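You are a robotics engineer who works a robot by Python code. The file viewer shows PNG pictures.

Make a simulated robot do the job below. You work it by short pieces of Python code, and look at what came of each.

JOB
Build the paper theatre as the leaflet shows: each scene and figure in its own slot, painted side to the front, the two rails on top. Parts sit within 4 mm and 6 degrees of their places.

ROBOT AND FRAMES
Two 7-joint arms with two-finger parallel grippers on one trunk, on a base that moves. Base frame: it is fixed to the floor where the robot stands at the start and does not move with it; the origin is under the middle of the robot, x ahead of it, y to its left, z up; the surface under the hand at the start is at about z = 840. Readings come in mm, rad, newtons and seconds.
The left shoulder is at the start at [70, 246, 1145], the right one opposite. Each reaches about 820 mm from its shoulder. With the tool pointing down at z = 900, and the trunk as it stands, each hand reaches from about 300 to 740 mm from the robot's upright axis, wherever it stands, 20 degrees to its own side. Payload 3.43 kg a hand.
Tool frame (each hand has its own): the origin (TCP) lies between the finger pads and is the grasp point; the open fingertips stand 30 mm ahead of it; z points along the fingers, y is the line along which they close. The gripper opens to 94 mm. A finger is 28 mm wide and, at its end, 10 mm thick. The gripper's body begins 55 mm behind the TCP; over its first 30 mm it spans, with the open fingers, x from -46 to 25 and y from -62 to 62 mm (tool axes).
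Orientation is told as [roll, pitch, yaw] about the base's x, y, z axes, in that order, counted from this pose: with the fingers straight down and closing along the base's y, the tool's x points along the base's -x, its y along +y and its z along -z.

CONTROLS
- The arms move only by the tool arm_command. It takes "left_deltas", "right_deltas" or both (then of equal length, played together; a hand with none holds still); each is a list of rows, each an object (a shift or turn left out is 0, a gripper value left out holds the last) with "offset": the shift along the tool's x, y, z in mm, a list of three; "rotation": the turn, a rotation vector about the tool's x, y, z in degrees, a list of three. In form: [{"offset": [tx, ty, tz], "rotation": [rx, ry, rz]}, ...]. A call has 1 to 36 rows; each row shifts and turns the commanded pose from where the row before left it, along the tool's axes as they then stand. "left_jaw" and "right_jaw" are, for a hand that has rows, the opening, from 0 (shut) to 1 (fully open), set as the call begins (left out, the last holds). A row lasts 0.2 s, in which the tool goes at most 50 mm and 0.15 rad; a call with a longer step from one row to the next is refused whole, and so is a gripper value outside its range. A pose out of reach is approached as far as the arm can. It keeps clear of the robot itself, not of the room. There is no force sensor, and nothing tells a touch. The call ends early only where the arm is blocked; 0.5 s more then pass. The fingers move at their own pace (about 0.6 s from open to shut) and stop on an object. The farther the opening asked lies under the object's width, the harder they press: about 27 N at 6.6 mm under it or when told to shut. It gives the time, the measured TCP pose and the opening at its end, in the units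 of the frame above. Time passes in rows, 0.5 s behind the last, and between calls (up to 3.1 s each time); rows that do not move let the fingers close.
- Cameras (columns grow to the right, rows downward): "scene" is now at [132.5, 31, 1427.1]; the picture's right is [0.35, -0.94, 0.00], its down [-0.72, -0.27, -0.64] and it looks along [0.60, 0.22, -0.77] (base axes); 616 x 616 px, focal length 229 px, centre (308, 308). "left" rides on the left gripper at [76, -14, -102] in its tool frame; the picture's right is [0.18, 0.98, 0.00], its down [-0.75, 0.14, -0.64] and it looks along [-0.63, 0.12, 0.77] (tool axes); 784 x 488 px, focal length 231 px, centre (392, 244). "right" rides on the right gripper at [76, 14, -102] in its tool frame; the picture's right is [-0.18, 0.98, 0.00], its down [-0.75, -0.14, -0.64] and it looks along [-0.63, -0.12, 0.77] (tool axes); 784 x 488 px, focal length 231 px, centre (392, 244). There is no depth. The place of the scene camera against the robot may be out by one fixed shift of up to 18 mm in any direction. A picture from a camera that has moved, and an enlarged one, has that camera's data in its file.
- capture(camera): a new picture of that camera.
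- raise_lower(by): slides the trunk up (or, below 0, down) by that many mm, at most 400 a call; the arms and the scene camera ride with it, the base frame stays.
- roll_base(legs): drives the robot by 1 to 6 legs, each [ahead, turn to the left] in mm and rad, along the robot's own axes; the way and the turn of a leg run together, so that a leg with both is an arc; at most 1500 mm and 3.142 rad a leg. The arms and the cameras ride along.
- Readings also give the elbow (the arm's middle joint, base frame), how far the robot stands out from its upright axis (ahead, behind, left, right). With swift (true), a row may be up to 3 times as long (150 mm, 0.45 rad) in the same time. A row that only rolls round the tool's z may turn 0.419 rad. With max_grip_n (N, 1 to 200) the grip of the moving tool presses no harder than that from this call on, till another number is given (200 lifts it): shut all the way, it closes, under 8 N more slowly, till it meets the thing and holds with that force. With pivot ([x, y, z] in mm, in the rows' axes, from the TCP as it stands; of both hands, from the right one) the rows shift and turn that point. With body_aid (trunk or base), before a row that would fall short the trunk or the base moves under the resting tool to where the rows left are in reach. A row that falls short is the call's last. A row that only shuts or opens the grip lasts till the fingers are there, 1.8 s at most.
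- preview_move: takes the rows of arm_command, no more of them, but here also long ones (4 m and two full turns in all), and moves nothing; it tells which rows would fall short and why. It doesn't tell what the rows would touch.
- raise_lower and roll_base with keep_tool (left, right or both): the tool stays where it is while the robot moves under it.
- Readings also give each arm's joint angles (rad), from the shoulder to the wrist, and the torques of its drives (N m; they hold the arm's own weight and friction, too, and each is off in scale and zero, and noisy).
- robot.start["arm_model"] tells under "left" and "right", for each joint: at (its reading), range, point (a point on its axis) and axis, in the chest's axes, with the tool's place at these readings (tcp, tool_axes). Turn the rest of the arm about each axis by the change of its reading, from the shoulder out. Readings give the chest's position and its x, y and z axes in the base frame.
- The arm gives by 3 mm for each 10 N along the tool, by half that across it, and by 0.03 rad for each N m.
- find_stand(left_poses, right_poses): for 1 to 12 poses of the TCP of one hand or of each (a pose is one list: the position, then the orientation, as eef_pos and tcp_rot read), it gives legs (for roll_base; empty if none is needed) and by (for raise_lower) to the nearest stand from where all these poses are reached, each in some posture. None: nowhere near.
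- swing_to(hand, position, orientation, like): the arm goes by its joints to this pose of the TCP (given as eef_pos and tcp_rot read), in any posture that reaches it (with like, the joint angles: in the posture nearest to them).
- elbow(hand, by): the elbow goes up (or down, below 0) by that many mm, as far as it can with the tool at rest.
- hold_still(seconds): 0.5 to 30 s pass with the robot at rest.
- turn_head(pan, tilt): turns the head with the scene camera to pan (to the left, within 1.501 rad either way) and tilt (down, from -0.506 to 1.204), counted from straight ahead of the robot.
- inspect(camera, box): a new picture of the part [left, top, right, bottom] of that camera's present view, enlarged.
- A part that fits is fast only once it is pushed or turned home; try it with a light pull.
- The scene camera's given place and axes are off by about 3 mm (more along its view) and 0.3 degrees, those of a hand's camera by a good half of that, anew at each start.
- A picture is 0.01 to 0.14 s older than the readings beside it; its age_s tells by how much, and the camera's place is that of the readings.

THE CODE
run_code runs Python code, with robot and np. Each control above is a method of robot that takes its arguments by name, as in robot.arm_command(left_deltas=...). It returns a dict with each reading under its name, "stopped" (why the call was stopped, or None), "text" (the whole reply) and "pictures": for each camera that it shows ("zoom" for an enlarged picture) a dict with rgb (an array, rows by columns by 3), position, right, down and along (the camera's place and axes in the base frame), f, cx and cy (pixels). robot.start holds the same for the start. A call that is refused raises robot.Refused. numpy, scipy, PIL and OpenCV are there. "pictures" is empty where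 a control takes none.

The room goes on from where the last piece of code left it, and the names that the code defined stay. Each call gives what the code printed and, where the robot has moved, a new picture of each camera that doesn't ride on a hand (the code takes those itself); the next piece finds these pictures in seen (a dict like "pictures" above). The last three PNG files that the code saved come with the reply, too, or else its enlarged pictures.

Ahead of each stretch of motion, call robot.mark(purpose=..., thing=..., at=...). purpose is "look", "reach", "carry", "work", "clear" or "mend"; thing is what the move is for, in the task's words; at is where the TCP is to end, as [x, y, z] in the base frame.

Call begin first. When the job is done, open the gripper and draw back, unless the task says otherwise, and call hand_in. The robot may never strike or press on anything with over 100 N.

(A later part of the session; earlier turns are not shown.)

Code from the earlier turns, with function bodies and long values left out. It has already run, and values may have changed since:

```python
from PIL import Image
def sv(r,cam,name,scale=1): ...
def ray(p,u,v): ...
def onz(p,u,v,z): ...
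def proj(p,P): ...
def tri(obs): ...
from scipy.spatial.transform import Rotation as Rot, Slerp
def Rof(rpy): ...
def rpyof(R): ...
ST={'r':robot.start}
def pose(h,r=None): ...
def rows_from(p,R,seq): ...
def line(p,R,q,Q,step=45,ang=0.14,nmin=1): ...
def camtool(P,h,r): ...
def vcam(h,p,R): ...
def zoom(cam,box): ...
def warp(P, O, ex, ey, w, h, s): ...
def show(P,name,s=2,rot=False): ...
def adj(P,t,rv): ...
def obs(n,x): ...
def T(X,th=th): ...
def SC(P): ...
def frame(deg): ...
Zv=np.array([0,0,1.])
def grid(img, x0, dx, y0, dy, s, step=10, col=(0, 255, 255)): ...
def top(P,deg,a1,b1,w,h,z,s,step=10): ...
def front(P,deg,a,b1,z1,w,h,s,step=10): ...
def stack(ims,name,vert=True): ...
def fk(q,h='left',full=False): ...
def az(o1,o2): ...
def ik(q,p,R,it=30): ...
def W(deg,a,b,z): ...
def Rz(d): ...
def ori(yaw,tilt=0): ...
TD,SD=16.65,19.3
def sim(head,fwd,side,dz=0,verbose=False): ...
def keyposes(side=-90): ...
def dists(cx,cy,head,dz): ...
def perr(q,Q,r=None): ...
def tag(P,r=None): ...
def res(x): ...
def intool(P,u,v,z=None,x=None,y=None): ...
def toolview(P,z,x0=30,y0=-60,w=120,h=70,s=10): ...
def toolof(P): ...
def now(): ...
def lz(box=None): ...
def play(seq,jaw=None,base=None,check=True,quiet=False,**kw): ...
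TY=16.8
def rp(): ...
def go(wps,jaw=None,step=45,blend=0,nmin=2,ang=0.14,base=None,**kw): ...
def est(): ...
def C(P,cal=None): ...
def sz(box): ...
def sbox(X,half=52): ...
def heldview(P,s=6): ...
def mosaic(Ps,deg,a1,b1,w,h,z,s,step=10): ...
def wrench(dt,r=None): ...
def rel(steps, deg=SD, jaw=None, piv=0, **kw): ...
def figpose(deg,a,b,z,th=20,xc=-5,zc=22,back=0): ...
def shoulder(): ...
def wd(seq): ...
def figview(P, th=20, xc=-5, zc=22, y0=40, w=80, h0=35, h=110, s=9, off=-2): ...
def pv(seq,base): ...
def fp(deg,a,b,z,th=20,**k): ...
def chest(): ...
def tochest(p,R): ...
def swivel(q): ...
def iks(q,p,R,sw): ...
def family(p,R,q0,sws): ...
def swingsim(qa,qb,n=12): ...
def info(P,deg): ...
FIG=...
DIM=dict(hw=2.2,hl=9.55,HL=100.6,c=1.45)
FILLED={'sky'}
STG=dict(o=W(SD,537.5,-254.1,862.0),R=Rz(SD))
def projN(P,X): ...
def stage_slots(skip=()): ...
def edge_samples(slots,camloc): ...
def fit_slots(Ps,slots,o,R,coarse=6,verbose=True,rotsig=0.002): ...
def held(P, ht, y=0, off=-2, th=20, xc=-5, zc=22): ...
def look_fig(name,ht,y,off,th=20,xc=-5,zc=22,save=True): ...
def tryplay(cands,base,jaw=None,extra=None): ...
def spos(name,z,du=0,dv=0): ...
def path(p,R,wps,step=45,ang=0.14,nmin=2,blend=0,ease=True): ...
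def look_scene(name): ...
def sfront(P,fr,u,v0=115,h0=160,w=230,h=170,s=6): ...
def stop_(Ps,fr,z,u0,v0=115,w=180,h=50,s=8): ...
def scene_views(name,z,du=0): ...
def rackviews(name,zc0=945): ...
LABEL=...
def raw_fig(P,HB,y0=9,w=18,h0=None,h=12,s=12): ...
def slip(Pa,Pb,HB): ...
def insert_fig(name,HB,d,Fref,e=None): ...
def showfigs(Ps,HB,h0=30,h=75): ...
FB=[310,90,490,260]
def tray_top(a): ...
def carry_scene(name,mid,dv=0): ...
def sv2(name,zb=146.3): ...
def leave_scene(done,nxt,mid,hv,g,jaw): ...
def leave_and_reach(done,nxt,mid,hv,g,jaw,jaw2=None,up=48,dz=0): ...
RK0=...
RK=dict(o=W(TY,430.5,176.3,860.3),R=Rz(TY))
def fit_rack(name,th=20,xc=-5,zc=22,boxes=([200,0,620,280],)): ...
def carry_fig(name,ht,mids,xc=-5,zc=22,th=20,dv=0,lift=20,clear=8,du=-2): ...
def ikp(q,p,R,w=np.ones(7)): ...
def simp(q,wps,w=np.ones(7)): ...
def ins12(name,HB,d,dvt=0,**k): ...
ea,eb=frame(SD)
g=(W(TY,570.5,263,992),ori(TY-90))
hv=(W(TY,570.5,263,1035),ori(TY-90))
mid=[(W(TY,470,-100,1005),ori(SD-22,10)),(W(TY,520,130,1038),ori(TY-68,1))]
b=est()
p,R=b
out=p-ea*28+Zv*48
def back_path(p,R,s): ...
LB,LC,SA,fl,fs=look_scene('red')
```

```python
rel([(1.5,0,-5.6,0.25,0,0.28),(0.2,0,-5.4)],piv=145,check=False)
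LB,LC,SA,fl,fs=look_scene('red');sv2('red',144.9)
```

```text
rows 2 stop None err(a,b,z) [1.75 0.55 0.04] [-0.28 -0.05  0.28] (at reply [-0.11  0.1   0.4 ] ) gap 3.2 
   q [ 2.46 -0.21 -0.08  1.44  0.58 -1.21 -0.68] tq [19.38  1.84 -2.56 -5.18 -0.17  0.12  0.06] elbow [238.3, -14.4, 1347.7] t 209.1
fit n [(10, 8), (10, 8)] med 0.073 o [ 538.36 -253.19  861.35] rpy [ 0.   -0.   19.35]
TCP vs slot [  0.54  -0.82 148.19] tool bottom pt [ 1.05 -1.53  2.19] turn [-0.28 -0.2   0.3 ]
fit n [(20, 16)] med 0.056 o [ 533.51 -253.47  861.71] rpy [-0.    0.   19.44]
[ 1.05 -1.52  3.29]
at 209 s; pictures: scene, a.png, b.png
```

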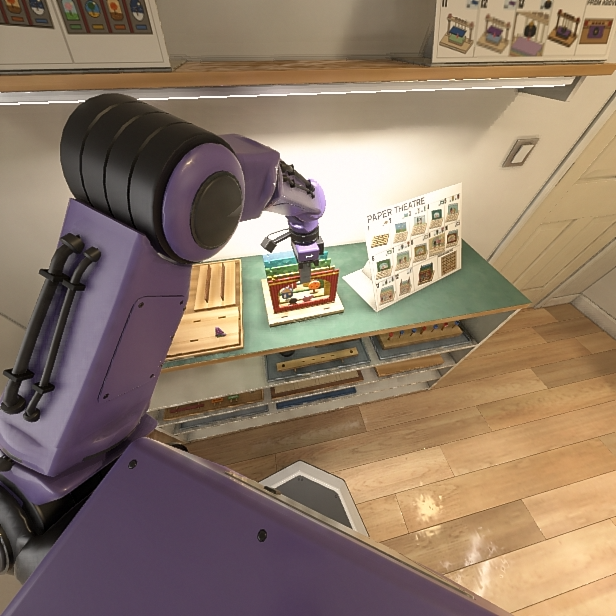

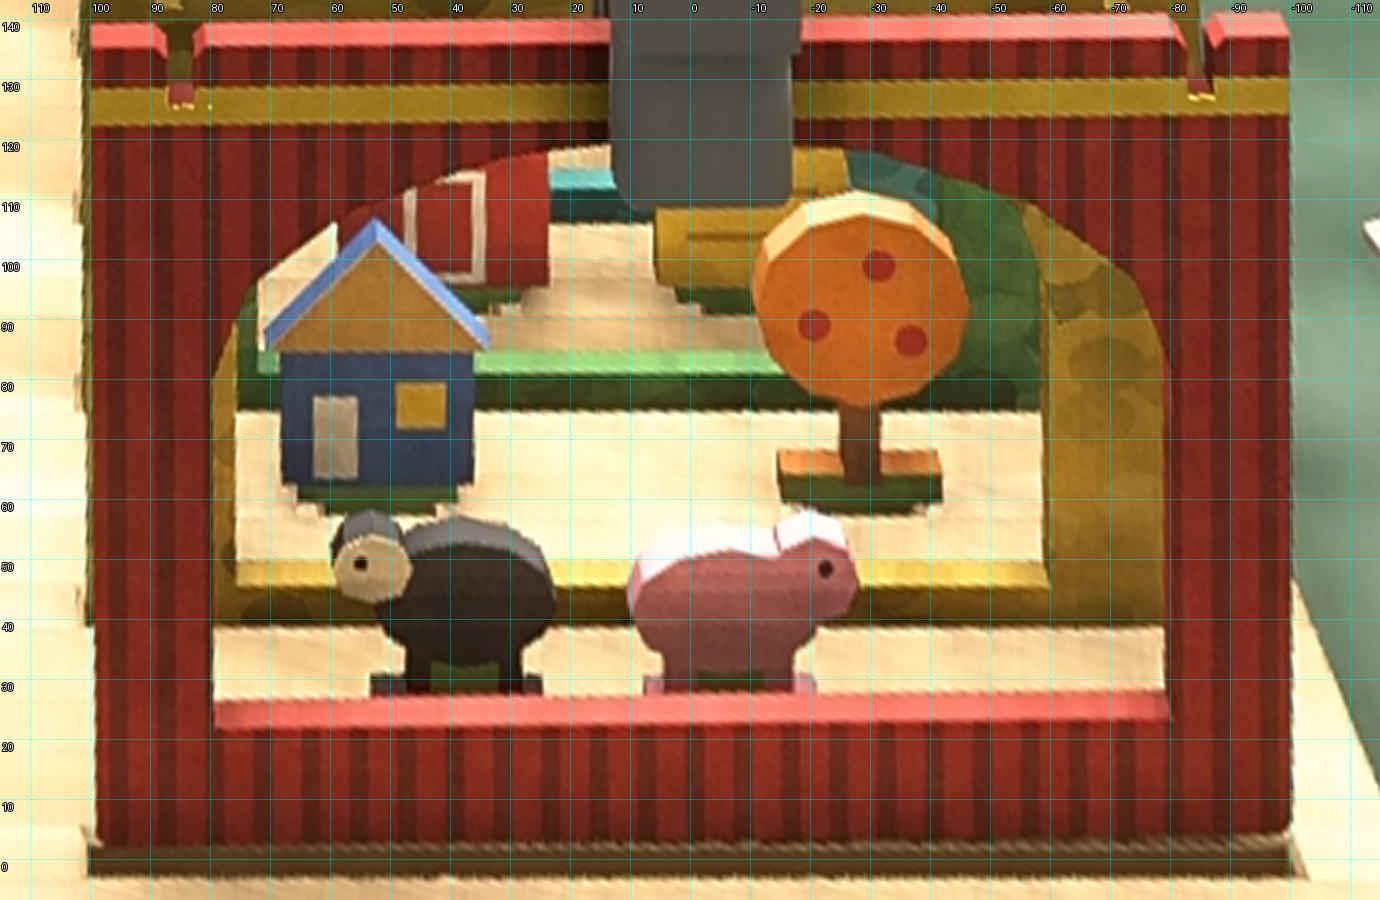

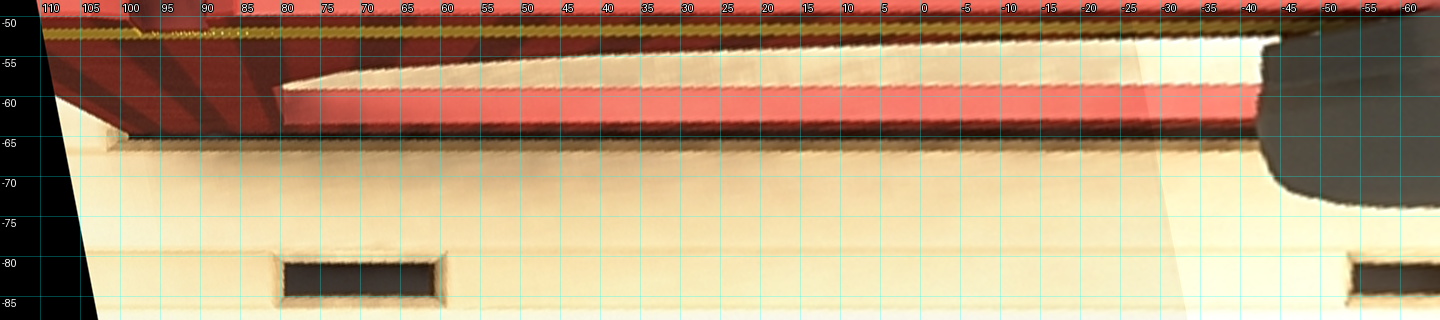

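```python
rel([(-0.85,0.85,-0.6,0,0,-0.2),(0,0,-3.5),(0,0,-4.2)],check=False)
LB,LC,SA,fl,fs=look_scene('red');sv2('red',144.9)
```

```text
rows 3 stop None err(a,b,z) [-0.28  0.44 -0.42] [ 0.28  0.11 -0.07] (at reply [-0.64  0.4   1.88] ) gap 3.2 
   q [ 2.45 -0.21 -0.08  1.45  0.58 -1.19 -0.69] tq [19.27  1.26 -2.76 -5.29 -0.39 -0.2   0.2 ] elbow [240.4, -12.7, 1346.1] t 210.2
fit n [(10, 8), (9, 8)] med 0.075 o [ 536.65 -252.77  860.69] rpy [ 0.   -0.   19.31]
TCP vs slot [  0.2   -0.19 140.31] tool bottom pt [ 0.41 -0.14 -5.69] turn [ 0.02 -0.08  0.07]
fit n [(20, 16)] med 0.069 o [ 533.41 -253.52  861.68] rpy [-0.    0.   19.46]
[ 0.41 -0.14 -4.59]
at 210 s; pictures: scene, a.png, b.png
```

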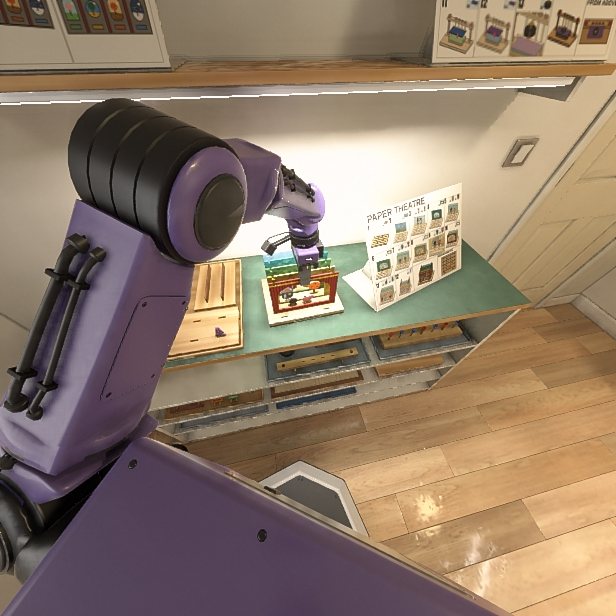

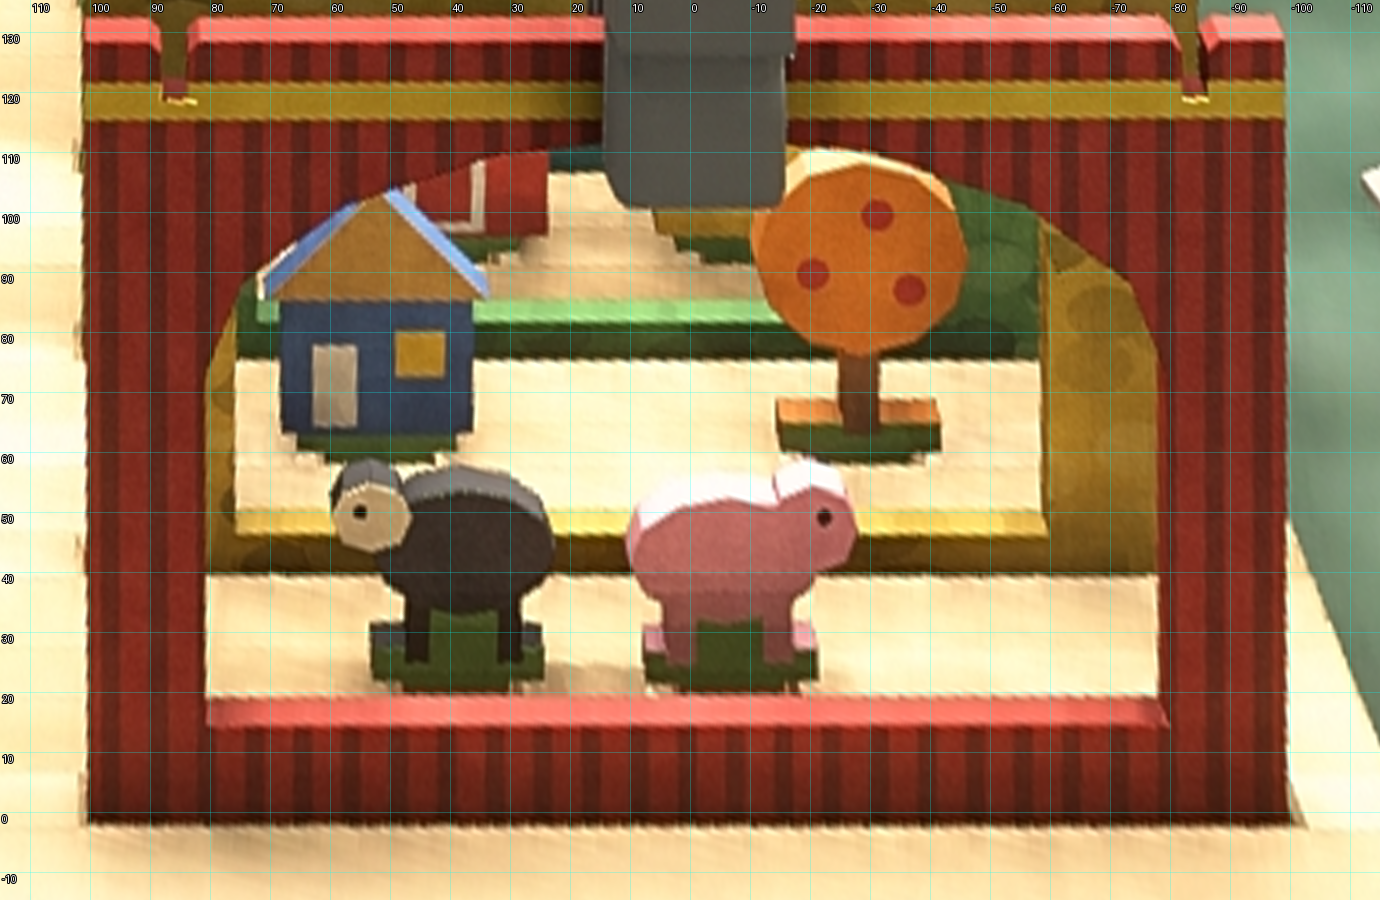

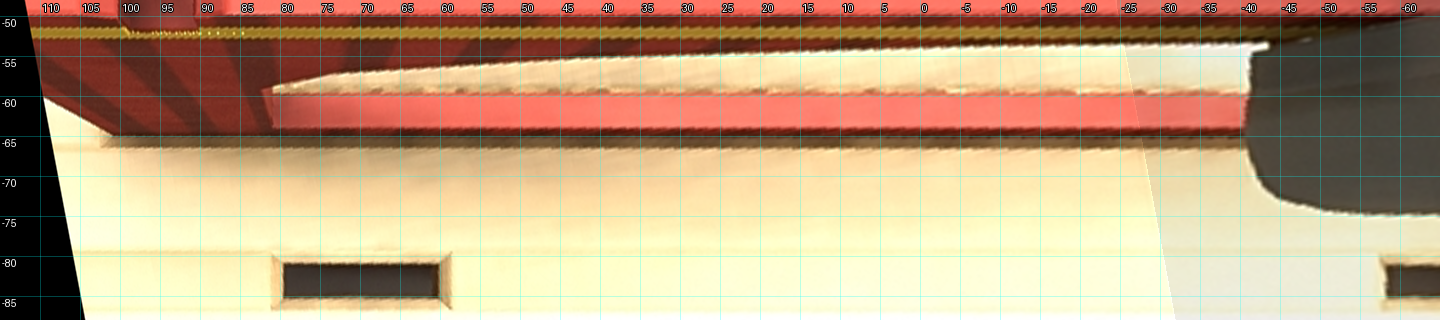

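```python
rel([(-0.2,-0.35,-2.8),(0,0,-2.8),(0,0,-2.7)],check=False)
LB,LC,SA,fl,fs=look_scene('red');sv2('red',144.9)
```

```text
rows 3 stop None err(a,b,z) [ 0.6  -0.77  0.87] [ 0.23 -0.1   0.02] (at reply [ 1.6  -0.92  0.95] ) gap 3.2 
   q [ 2.43 -0.22 -0.08  1.45  0.57 -1.17 -0.7 ] tq [19.53  1.6  -2.4  -5.06 -0.13  0.15  0.11] elbow [242.2, -11.4, 1341.3] t 211.2
fit n [(10, 8), (8, 8)] med 0.068 o [ 537.07 -253.35  862.38] rpy [ 0.   -0.   19.44]
TCP vs slot [ -0.02  -0.62 132.33] tool bottom pt [  0.49  -0.16 -13.67] turn [ 0.18 -0.2  -0.  ]
fit n [(20, 16)] med 0.064 o [ 533.53 -253.42  861.63] rpy [-0.    0.   19.46]
[  0.49  -0.16 -12.57]
at 211 s; pictures: scene, a.png, b.png
```

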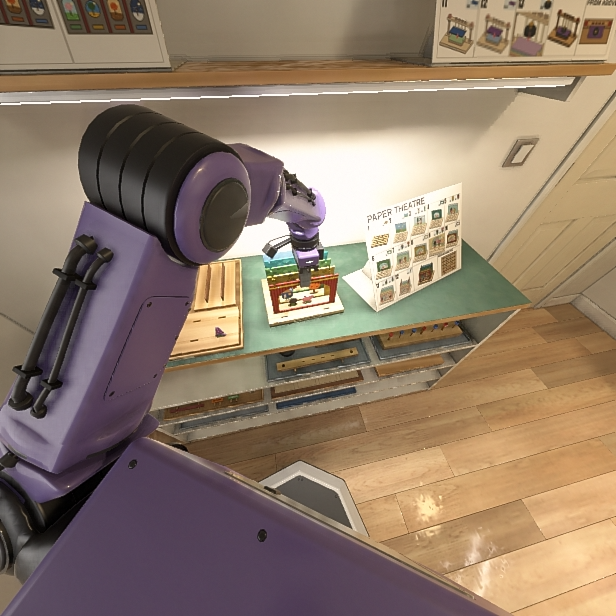

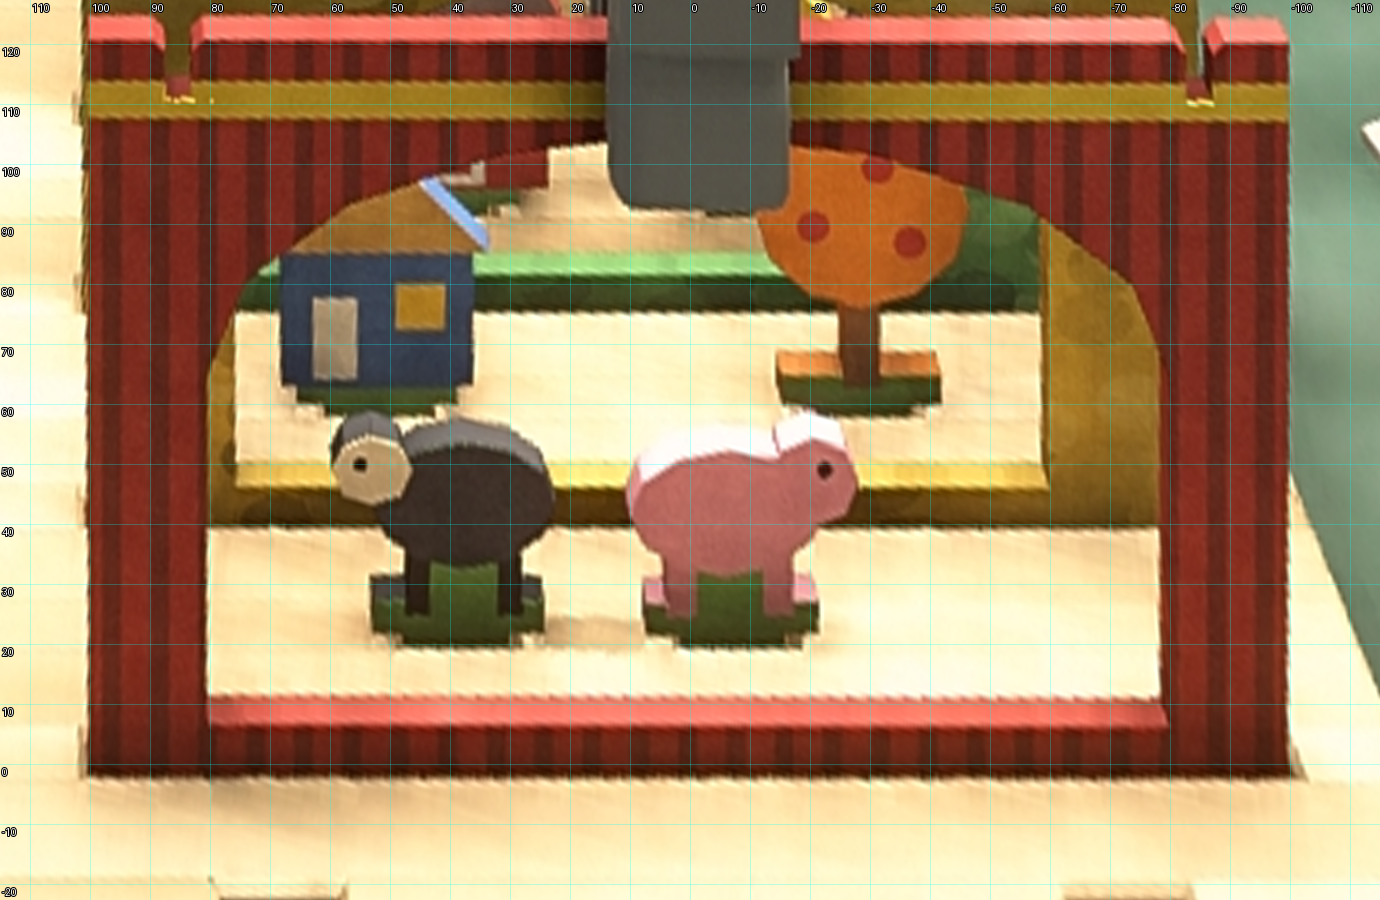

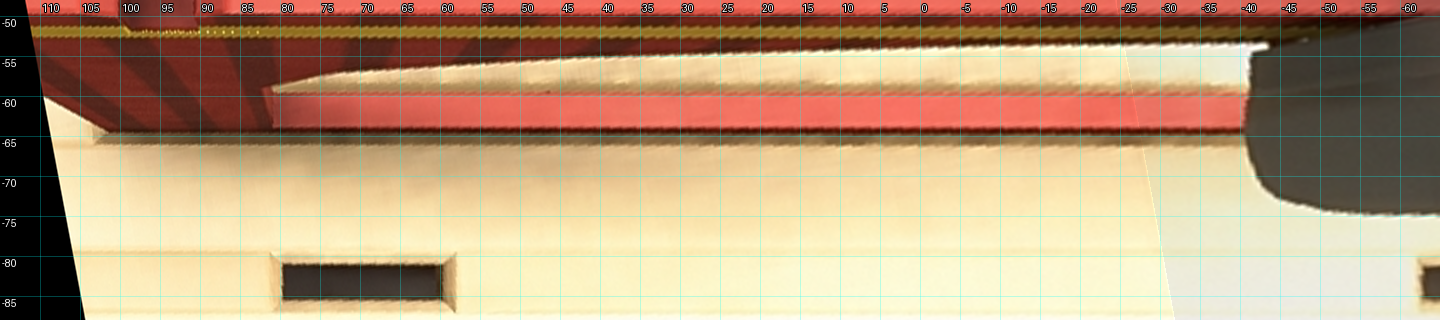

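```python
PX=dict(xc=-3,zc=26)
g=fp(TY,429.8,25.5,873.5,**PX);hv=fp(TY,429.8,25.5,873.5,back=46,**PX)
b=est();p,R=b
print(wd([g,hv]));family(*g,np.array([2.82,0,-0.36,2.25,0.28,-0.34,0.15]),[-25,-15,-5,5,15])
mids=[[(W(TY,462,-150,1040),ori(SD-70,2)),(W(TY,440,-20,990),ori(TY-15,12))],
      [(W(TY,462,-150,1040),ori(SD-75,0)),(W(TY,460,10,1000),ori(TY-35,3))],
      [(W(TY,470,-120,1040),ori(SD-88,0)),(W(TY,460,20,1000),ori(TY-60,0))]]
for mid in mids:
    for s in (45,30):
        c=path(*b,[(p+Zv*44,R)]+mid+[hv],blend=16,step=s);print(len(c),pv(c+[g],b))
```

```text
[282, 259]
  sw -25 [ 2.54 -0.23 -0.43  2.41  2.01 -0.36 -1.41] ok  elbow(chest) [253. 191. 220.]
  sw -15 [ 2.61 -0.08 -0.38  2.41  2.14 -0.2  -1.71] ok  elbow(chest) [240. 235. 236.]
  sw -5 [ 2.67  0.08 -0.35  2.41  3.09 -0.09 -2.82] LIMIT  elbow(chest) [225. 280. 244.]
  sw 5 [ 2.73  0.24 -0.32  2.41  4.22 -0.19 -3.98] LIMIT  elbow(chest) [208. 325. 244.]
  sw 15 [ 2.78  0.41 -0.3   2.41  4.45 -0.35 -4.23] LIMIT  elbow(chest) [189. 369. 236.]
15 every row is in reach
16 every row is in reach
15 every row is in reach
17 every row is in reach
18 every row is in reach
21 every row is in reach
at 211 s; pictures: scene
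```

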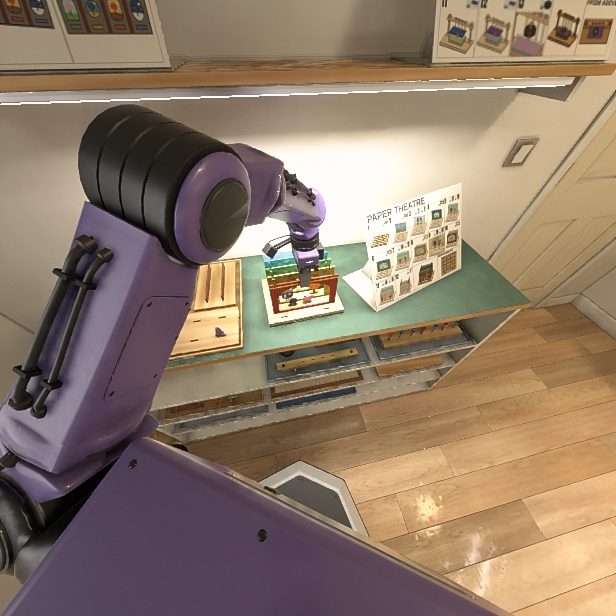

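```python
hv=fp(TY,433,25.5,873.5,back=46,**PX)
leave_scene('red','purple',mids[0],hv,g,jaw=34)
q0=np.array(ST['r']['left_joint angles']);print(swivel(q0),ST['r']['text'].count('out of reach'))
LB=rackviews('purple',zc0=925)
SA=sz(sbox(STG['o']+STG['R']@np.array([-50,0,45]),60));fs=fit_slots([SA],stage_slots(),STG['o'],STG['R'],coarse=7,rotsig=0.0005)
sfront(SA,fs,-65).save('b.png')
```

```text
rows 1 stop None err(a,b,z) [-0.39 -0.15 -0.27] [0.02 0.05 0.01] (at reply [ 0.56 -0.2  -0.26] ) gap 24.5 
   q [ 2.43 -0.22 -0.08  1.45  0.57 -1.17 -0.7 ] tq [19.35  1.12 -2.3  -5.17 -0.07  0.05  0.09] elbow [243.5, -14.3, 1343.6] t 211.8
rows 15 stop None err(a,b,z) [ 3.17  1.44 -1.15] [-0.21 -0.19 -0.03] (at reply [ 1.3   1.65 -1.03] ) gap 34.0 
   q [ 2.84 -0.01 -0.38  2.48  0.81 -0.07 -0.54] tq [10.83 -1.69 -1.06 -3.15 -0.14  0.43  0.07] elbow [170.1, 78.2, 1412.1] t 215.6
-6.574434425967154 0
tcp [408.69  27.01 938.98] cam [ 301.03   12.64 1008.22] rpy [ -0.22 -20.2   16.84] [ -0.11 -20.11  16.84]
fit n [(20, 16)] med 0.065 o [ 533.74 -253.51  861.6 ] rpy [-0.    0.   19.42]
at 216 s; pictures: scene, a.png, b.png
```

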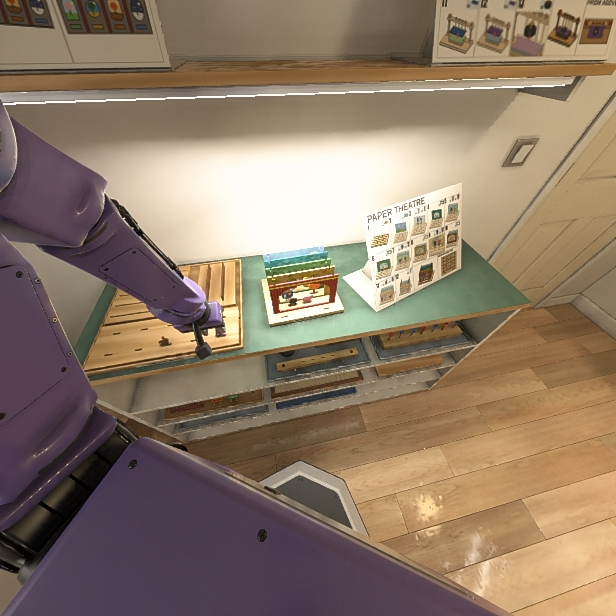

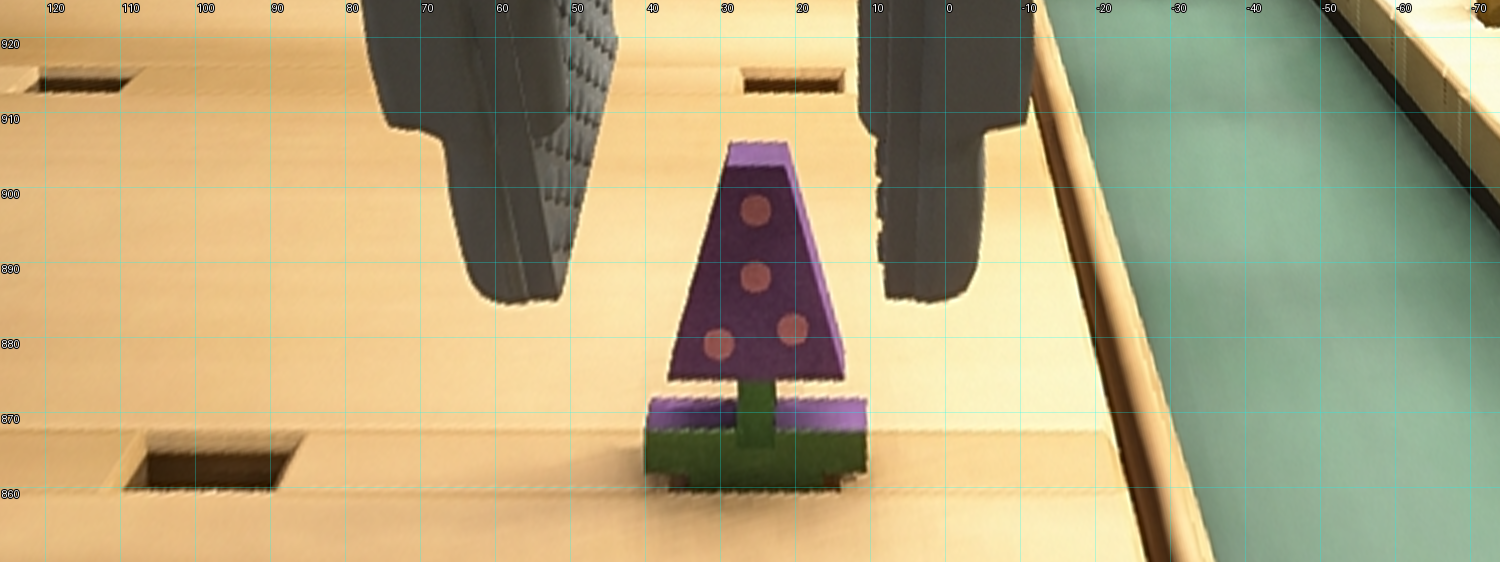

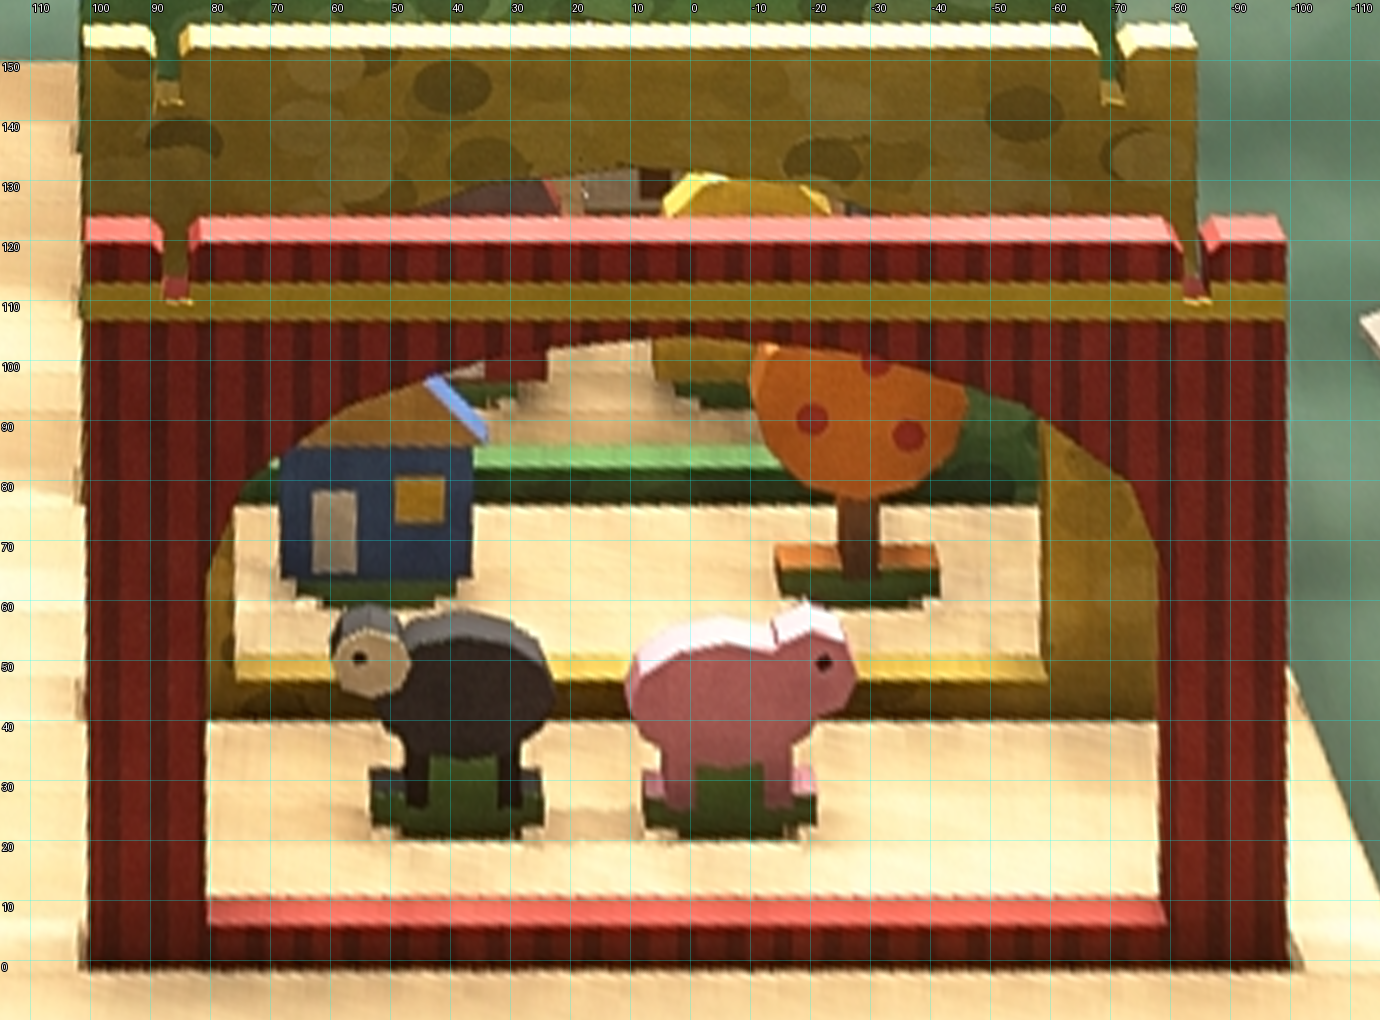

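```python
P=lz([200,0,620,280]);P['rgb']=np.clip(P['rgb'].astype(float)*1.1,0,255).astype('u1')
sl=[(u,v,DIM['hw'],DIM['hl']) for n,(u,v) in RK0.items() if n in FILLED]
o,Rr=fit_slots([P],sl,RK['o'],RK['R'],coarse=4,rotsig=0.0015)
X=o+Rr@np.array([*RK0['purple'],0]);print(T(X,np.radians(TY)))
front(C(P),TY,T(X,np.radians(TY))[0]-2,60,910,70,60,12,step=5).save('a.png')
```

```text
fit n [(55, 29)] med 0.126 o [438.04 156.59 859.98] rpy [-0.05 -0.16 16.67]
[430.46  25.54 860.1 ]
at 216 s; pictures: a.png
```

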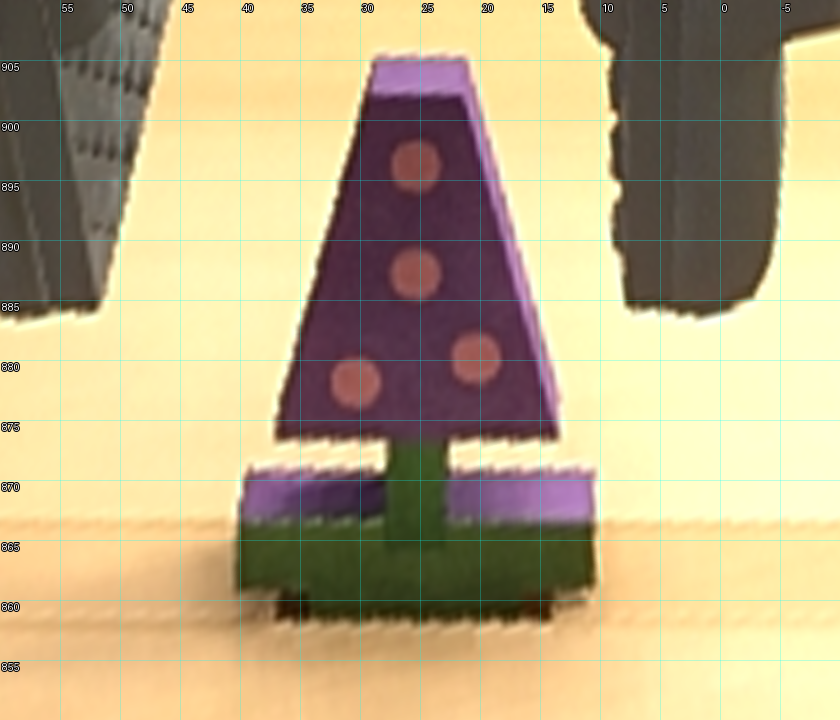

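```python
go([fp(TY,430.3,25.3,874.5,**PX)],jaw=38,step=14,base=P['tool'])
c,fr,_=fit_rack('purple',**PX)
F0=lz(FB);info(F0,TY);figview(F0,20,-3,26,y0=35,w=70,h=80,off=-2-c[0]).save('a.png')
```

```text
rows 5 stop None err(a,b,z) [-1.39  1.37  0.34] [-0.26 -0.18 -0.05] (at reply [-2.52  1.34 -0.41] ) gap 38.2 
   q [ 2.71  0.18 -0.33  2.42  0.72  0.13 -0.61] tq [11.08 -2.18 -0.34 -2.94 -0.18  0.47  0.06] elbow [215.9, 120.2, 1391.4] t 216.9
fit n [(29, 17)] med 0.099 o [436.87 156.57 859.87] rpy [ 0.01 -0.01 16.74]
contact point vs rack slot [-0.51  1.05 15.02] => off -1.49 turn [-0.26 -0.18  0.01]
tcp [417.17  26.64 898.24] cam [309.51  12.38 967.52] rpy [ -0.27 -20.19  16.85] [ -0.11 -20.11  16.84]
at 217 s; pictures: scene, a.png
```

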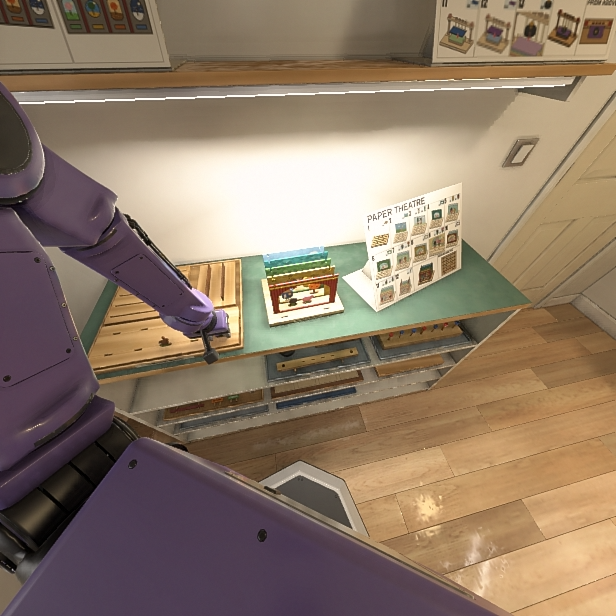

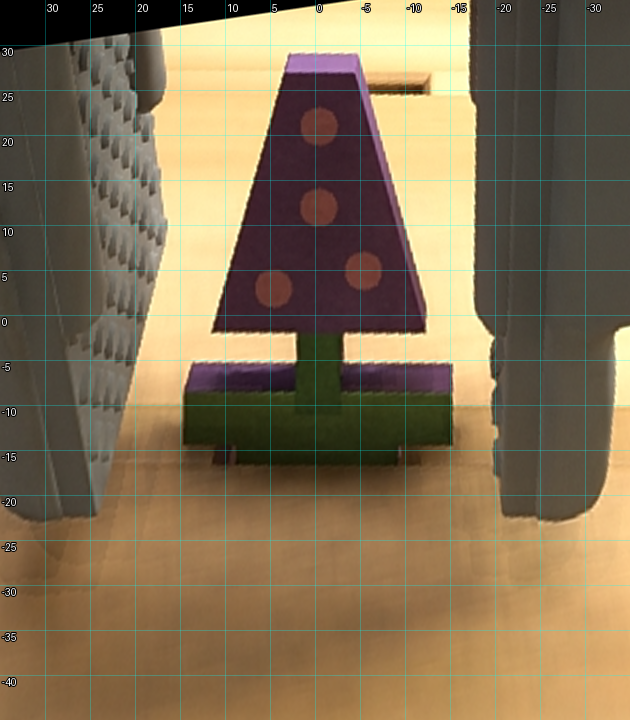

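```python
rel([(0.2,-0.3,-1.4)],deg=TY,check=False)
c,fr,_=fit_rack('purple',**PX)
if 12.0<c[2]<14.6:
    rel([(0,0,0)],deg=TY,jaw=0,check=False)
    c,fr,_=fit_rack('purple',**PX)
F1=lz(FB);figview(F1,20,-3,26,y0=35,w=70,h=80,off=-2-c[0]).save('a.png')
```

```text
rows 1 stop None err(a,b,z) [1.13 0.09 0.86] [-0.08  0.08  0.07] (at reply [-0.03 -0.06  2.13] ) gap 38.2 
   q [ 2.71  0.18 -0.33  2.42  0.71  0.14 -0.61] tq [10.97 -2.28 -0.23 -2.87 -0.18  0.47  0.07] elbow [214.3, 120.5, 1390.4] t 217.4
fit n [(28, 17)] med 0.071 o [437.66 156.6  859.65] rpy [ 0.03  0.1  16.78]
contact point vs rack slot [-0.7   0.8  14.37] => off -1.3 turn [-0.29 -0.17  0.07]
rows 1 stop None err(a,b,z) [ 0.55 -0.6  -0.49] [ 0.04  0.44 -0.02] (at reply [-0.39 -0.45  0.53] ) gap 22.4 
   q [ 2.71  0.17 -0.33  2.41  0.73  0.11 -0.6 ] tq [10.94 -2.8  -0.43 -2.74  0.04  0.24  0.12] elbow [214.1, 114.6, 1389.3] t 217.9
fit n [(25, 21)] med 0.069 o [437.49 156.42 859.79] rpy [ 0.01  0.   16.84]
contact point vs rack slot [-0.87  0.35 14.22] => off -1.13 turn [-0.16  0.34 -0.01]
at 218 s; pictures: scene, a.png
```

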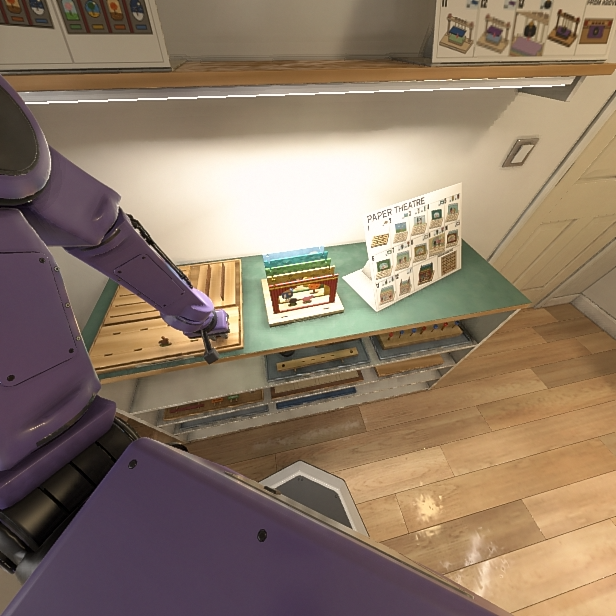

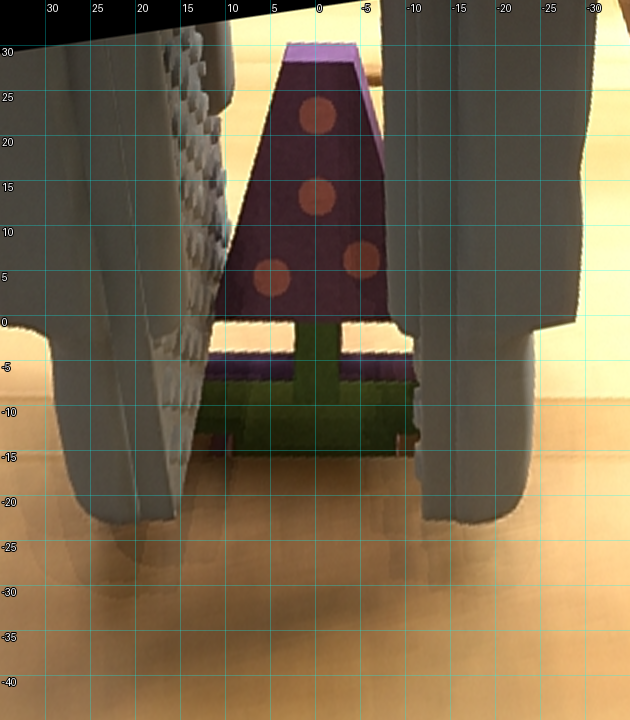

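```python
def look_fig(name,ht,y,off,th=20,xc=-5,zc=22,save=True,boxes=([200,0,600,250],)):
    Ps=[lz(b) for b in boxes];P=Ps[0]
    o,Rs=fit_slots(Ps,stage_slots()+EXTRA,STG['o'],STG['R'],coarse=5,rotsig=0.0008);STG['o']=o;STG['R']=Rz(Rot.from_matrix(Rs).as_euler('xyz',degrees=True)[2])
    d=Rs.T@(held(P,ht,y,off,th,xc,zc)-o)-[*FIG[name],0]
    e=Rot.from_matrix(Rs.T@P['tool'][1]@ori(0,th).T).as_rotvec(degrees=True)
    print(name,'tab offset',d,'turn',e)
    F=lz(FB)
    if save: figview(F,th,xc,zc,y0=35,w=70,h=90,off=off).save('b.png')
    return d,e,F
EXTRA=[]
mids=[[fp(TY,440,-10,905,t1,**PX),fp(SD,438,-110,912,t2,**PX)] for t1,t2 in ((20,20),(14,14))]
carry_fig('purple',-27.5,mids,dv=0.3,**PX)
print(swivel(np.array(ST['r']['left_joint angles'])),ST['r']['text'].count('out of reach'))
BX=([260,60,500,210],[480,60,720,210])
d,e,F=look_fig('purple',-27.5,-0.3,-1.13,boxes=BX,**PX)
Image.fromarray(lz([200,0,780,300])['rgb']).save('a.png')
```

```text
rows 11 stop None err(a,b,z) [-1.76  1.14 -2.56] [ 0.16 -0.29 -0.16] (at reply [-2.58 -0.76 -2.21] ) gap 22.4 
   q [ 2.5   0.2   0.25  2.01  1.77  0.65 -1.59] tq [15.97 -0.49  1.72 -4.01 -0.41 -0.07  0.14] elbow [258.9, 94.6, 1357.1] t 221.2
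17.79122219263361 0
fit n [(5, 8), (0, 0)] med 0.03 o [ 538.2  -251.61  861.45] rpy [ 0.   -0.   19.65]
purple tab offset [-3.48 -0.14  5.65] turn [ 0.15 -0.29 -0.51]
at 221 s; pictures: scene, b.png, a.png
```

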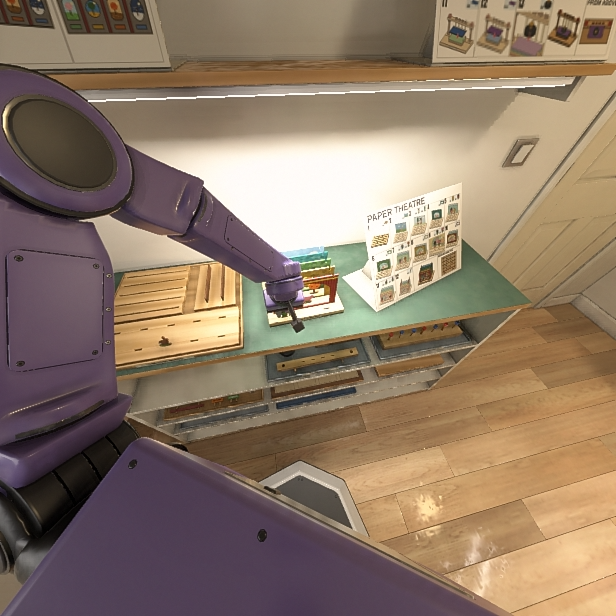

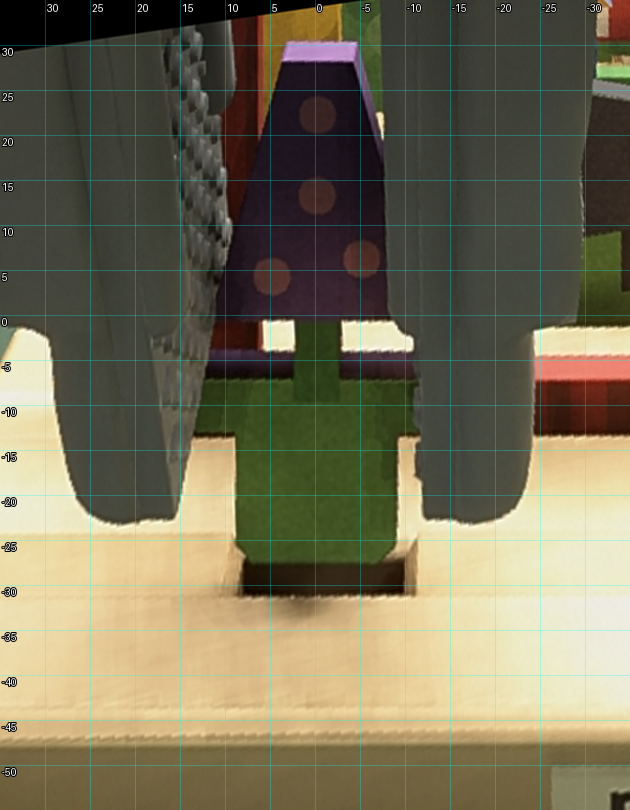

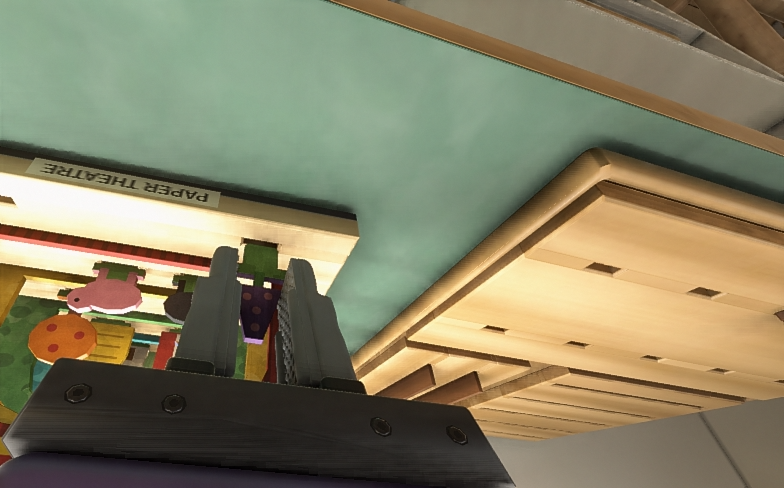

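```python
BX=([300,90,460,190],[130,90,290,190])
d,e,F=look_fig('purple',-27.5,-0.15,-1.13,boxes=BX,save=False,**PX)
P=lz([150,60,480,240]);o,Rs=STG['o'],STG['R']
grid(warp(C(P),o+Rs@np.array([-55,115,0]),-Rs[:,1],-Rs[:,0],220,55,7),115,-1,-55,-1,7,5).save('a.png')
```

```text
fit n [(5, 8), (10, 8)] med 0.028 o [ 537.85 -252.1   861.34] rpy [-0.    0.   19.29]
purple tab offset [-3.56 -0.04  5.76] turn [ 0.15 -0.29 -0.16]
at 221 s; pictures: a.png
```

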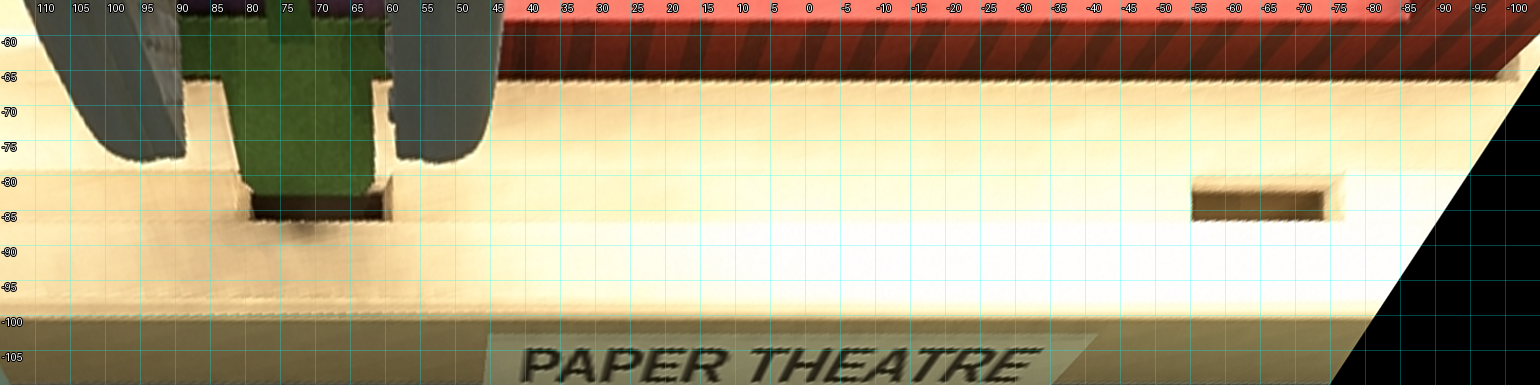

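```python
HB=dict(ht=-27.5,y=-0.15,off=-1.13,**PX)
d,F2=ins12('purple',HB,d,boxes=BX)
figview(F2,20,-3,26,y0=35,w=70,h=80,off=-1.13).save('a.png')
```

```text
rows 2 stop None err(a,b,z) [ 1.25 -0.41  1.23] [-0.01  0.02  0.01] (at reply [ 0.56 -1.79  2.04] ) gap 22.4 
   q [ 2.49  0.2   0.25  2.    1.77  0.65 -1.6 ] tq [16.2  -0.41  1.91 -3.97 -0.4  -0.08  0.15] elbow [262.7, 97.3, 1353.9] t 222.0
fit n [(8, 8), (10, 8)] med 0.038 o [ 537.9  -252.78  861.99] rpy [ 0.    0.   19.28]
purple tab offset [ 0.36 -0.76  3.54] turn [ 0.12 -0.27 -0.2 ]
rows 3 stop None err(a,b,z) [-1.   -0.63 -1.93] [ 0.07 -0.    0.05] (at reply [-2.07 -1.36 -1.85] ) gap 22.4 
   q [ 2.47  0.17  0.24  1.99  1.77  0.61 -1.57] tq [16.33  0.16  1.79 -3.88 -0.35 -0.03  0.13] elbow [263.8, 87.4, 1353.0] t 223.1
fit n [(4, 4), (10, 8)] med 0.018 o [ 538.31 -254.99  860.52] rpy [-0.    0.   19.24]
purple tab offset [-1.8   0.89 -4.05] turn [ 0.19 -0.28 -0.15]
at 223 s; pictures: scene, a.png
```

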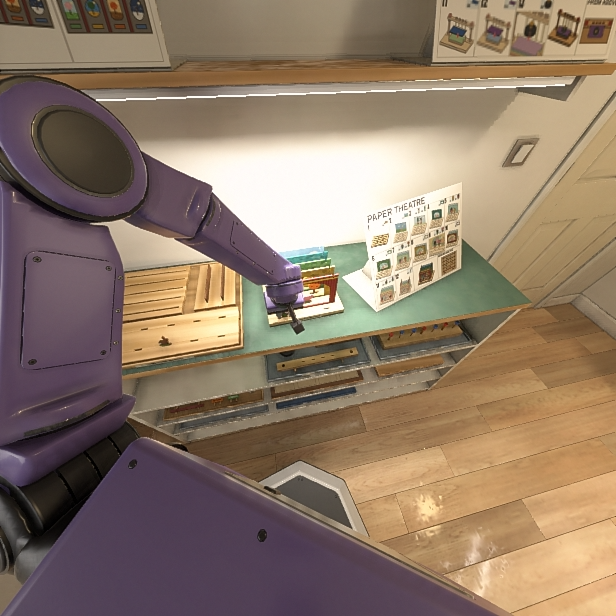

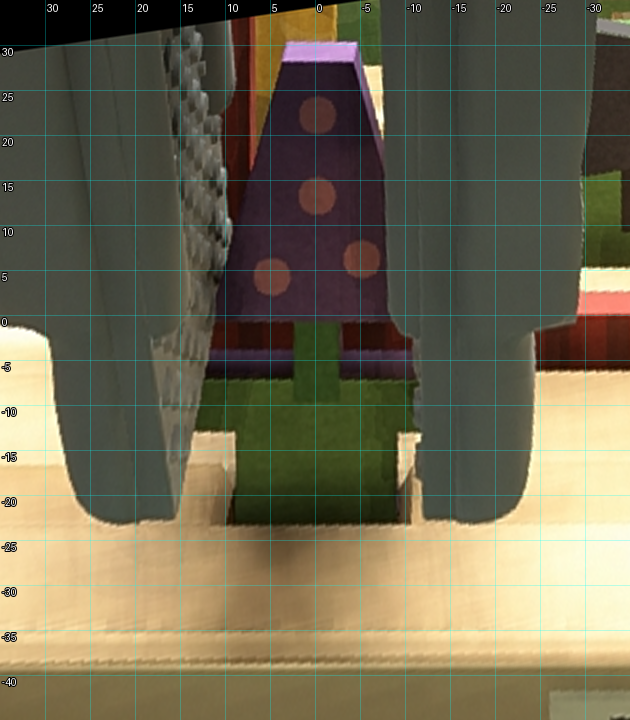

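```python
rel([(0.2,0.2,-2.5),(0.1,0,-2.5),(0,0,-2.3)],check=False)
F3=lz(FB);figview(F3,20,-3,26,y0=35,w=70,h=80,off=-1.13).save('a.png')
```

```text
rows 3 stop None err(a,b,z) [2.32 0.62 1.1 ] [-0.07 -0.03 -0.02] (at reply [-0.11  0.35  0.74] ) gap 22.4 
   q [ 2.46  0.17  0.23  1.99  1.76  0.6  -1.55] tq [16.3  -0.3   1.7  -3.88 -0.32  0.08  0.12] elbow [262.9, 84.2, 1349.8] t 224.2
at 224 s; pictures: scene, a.png
```

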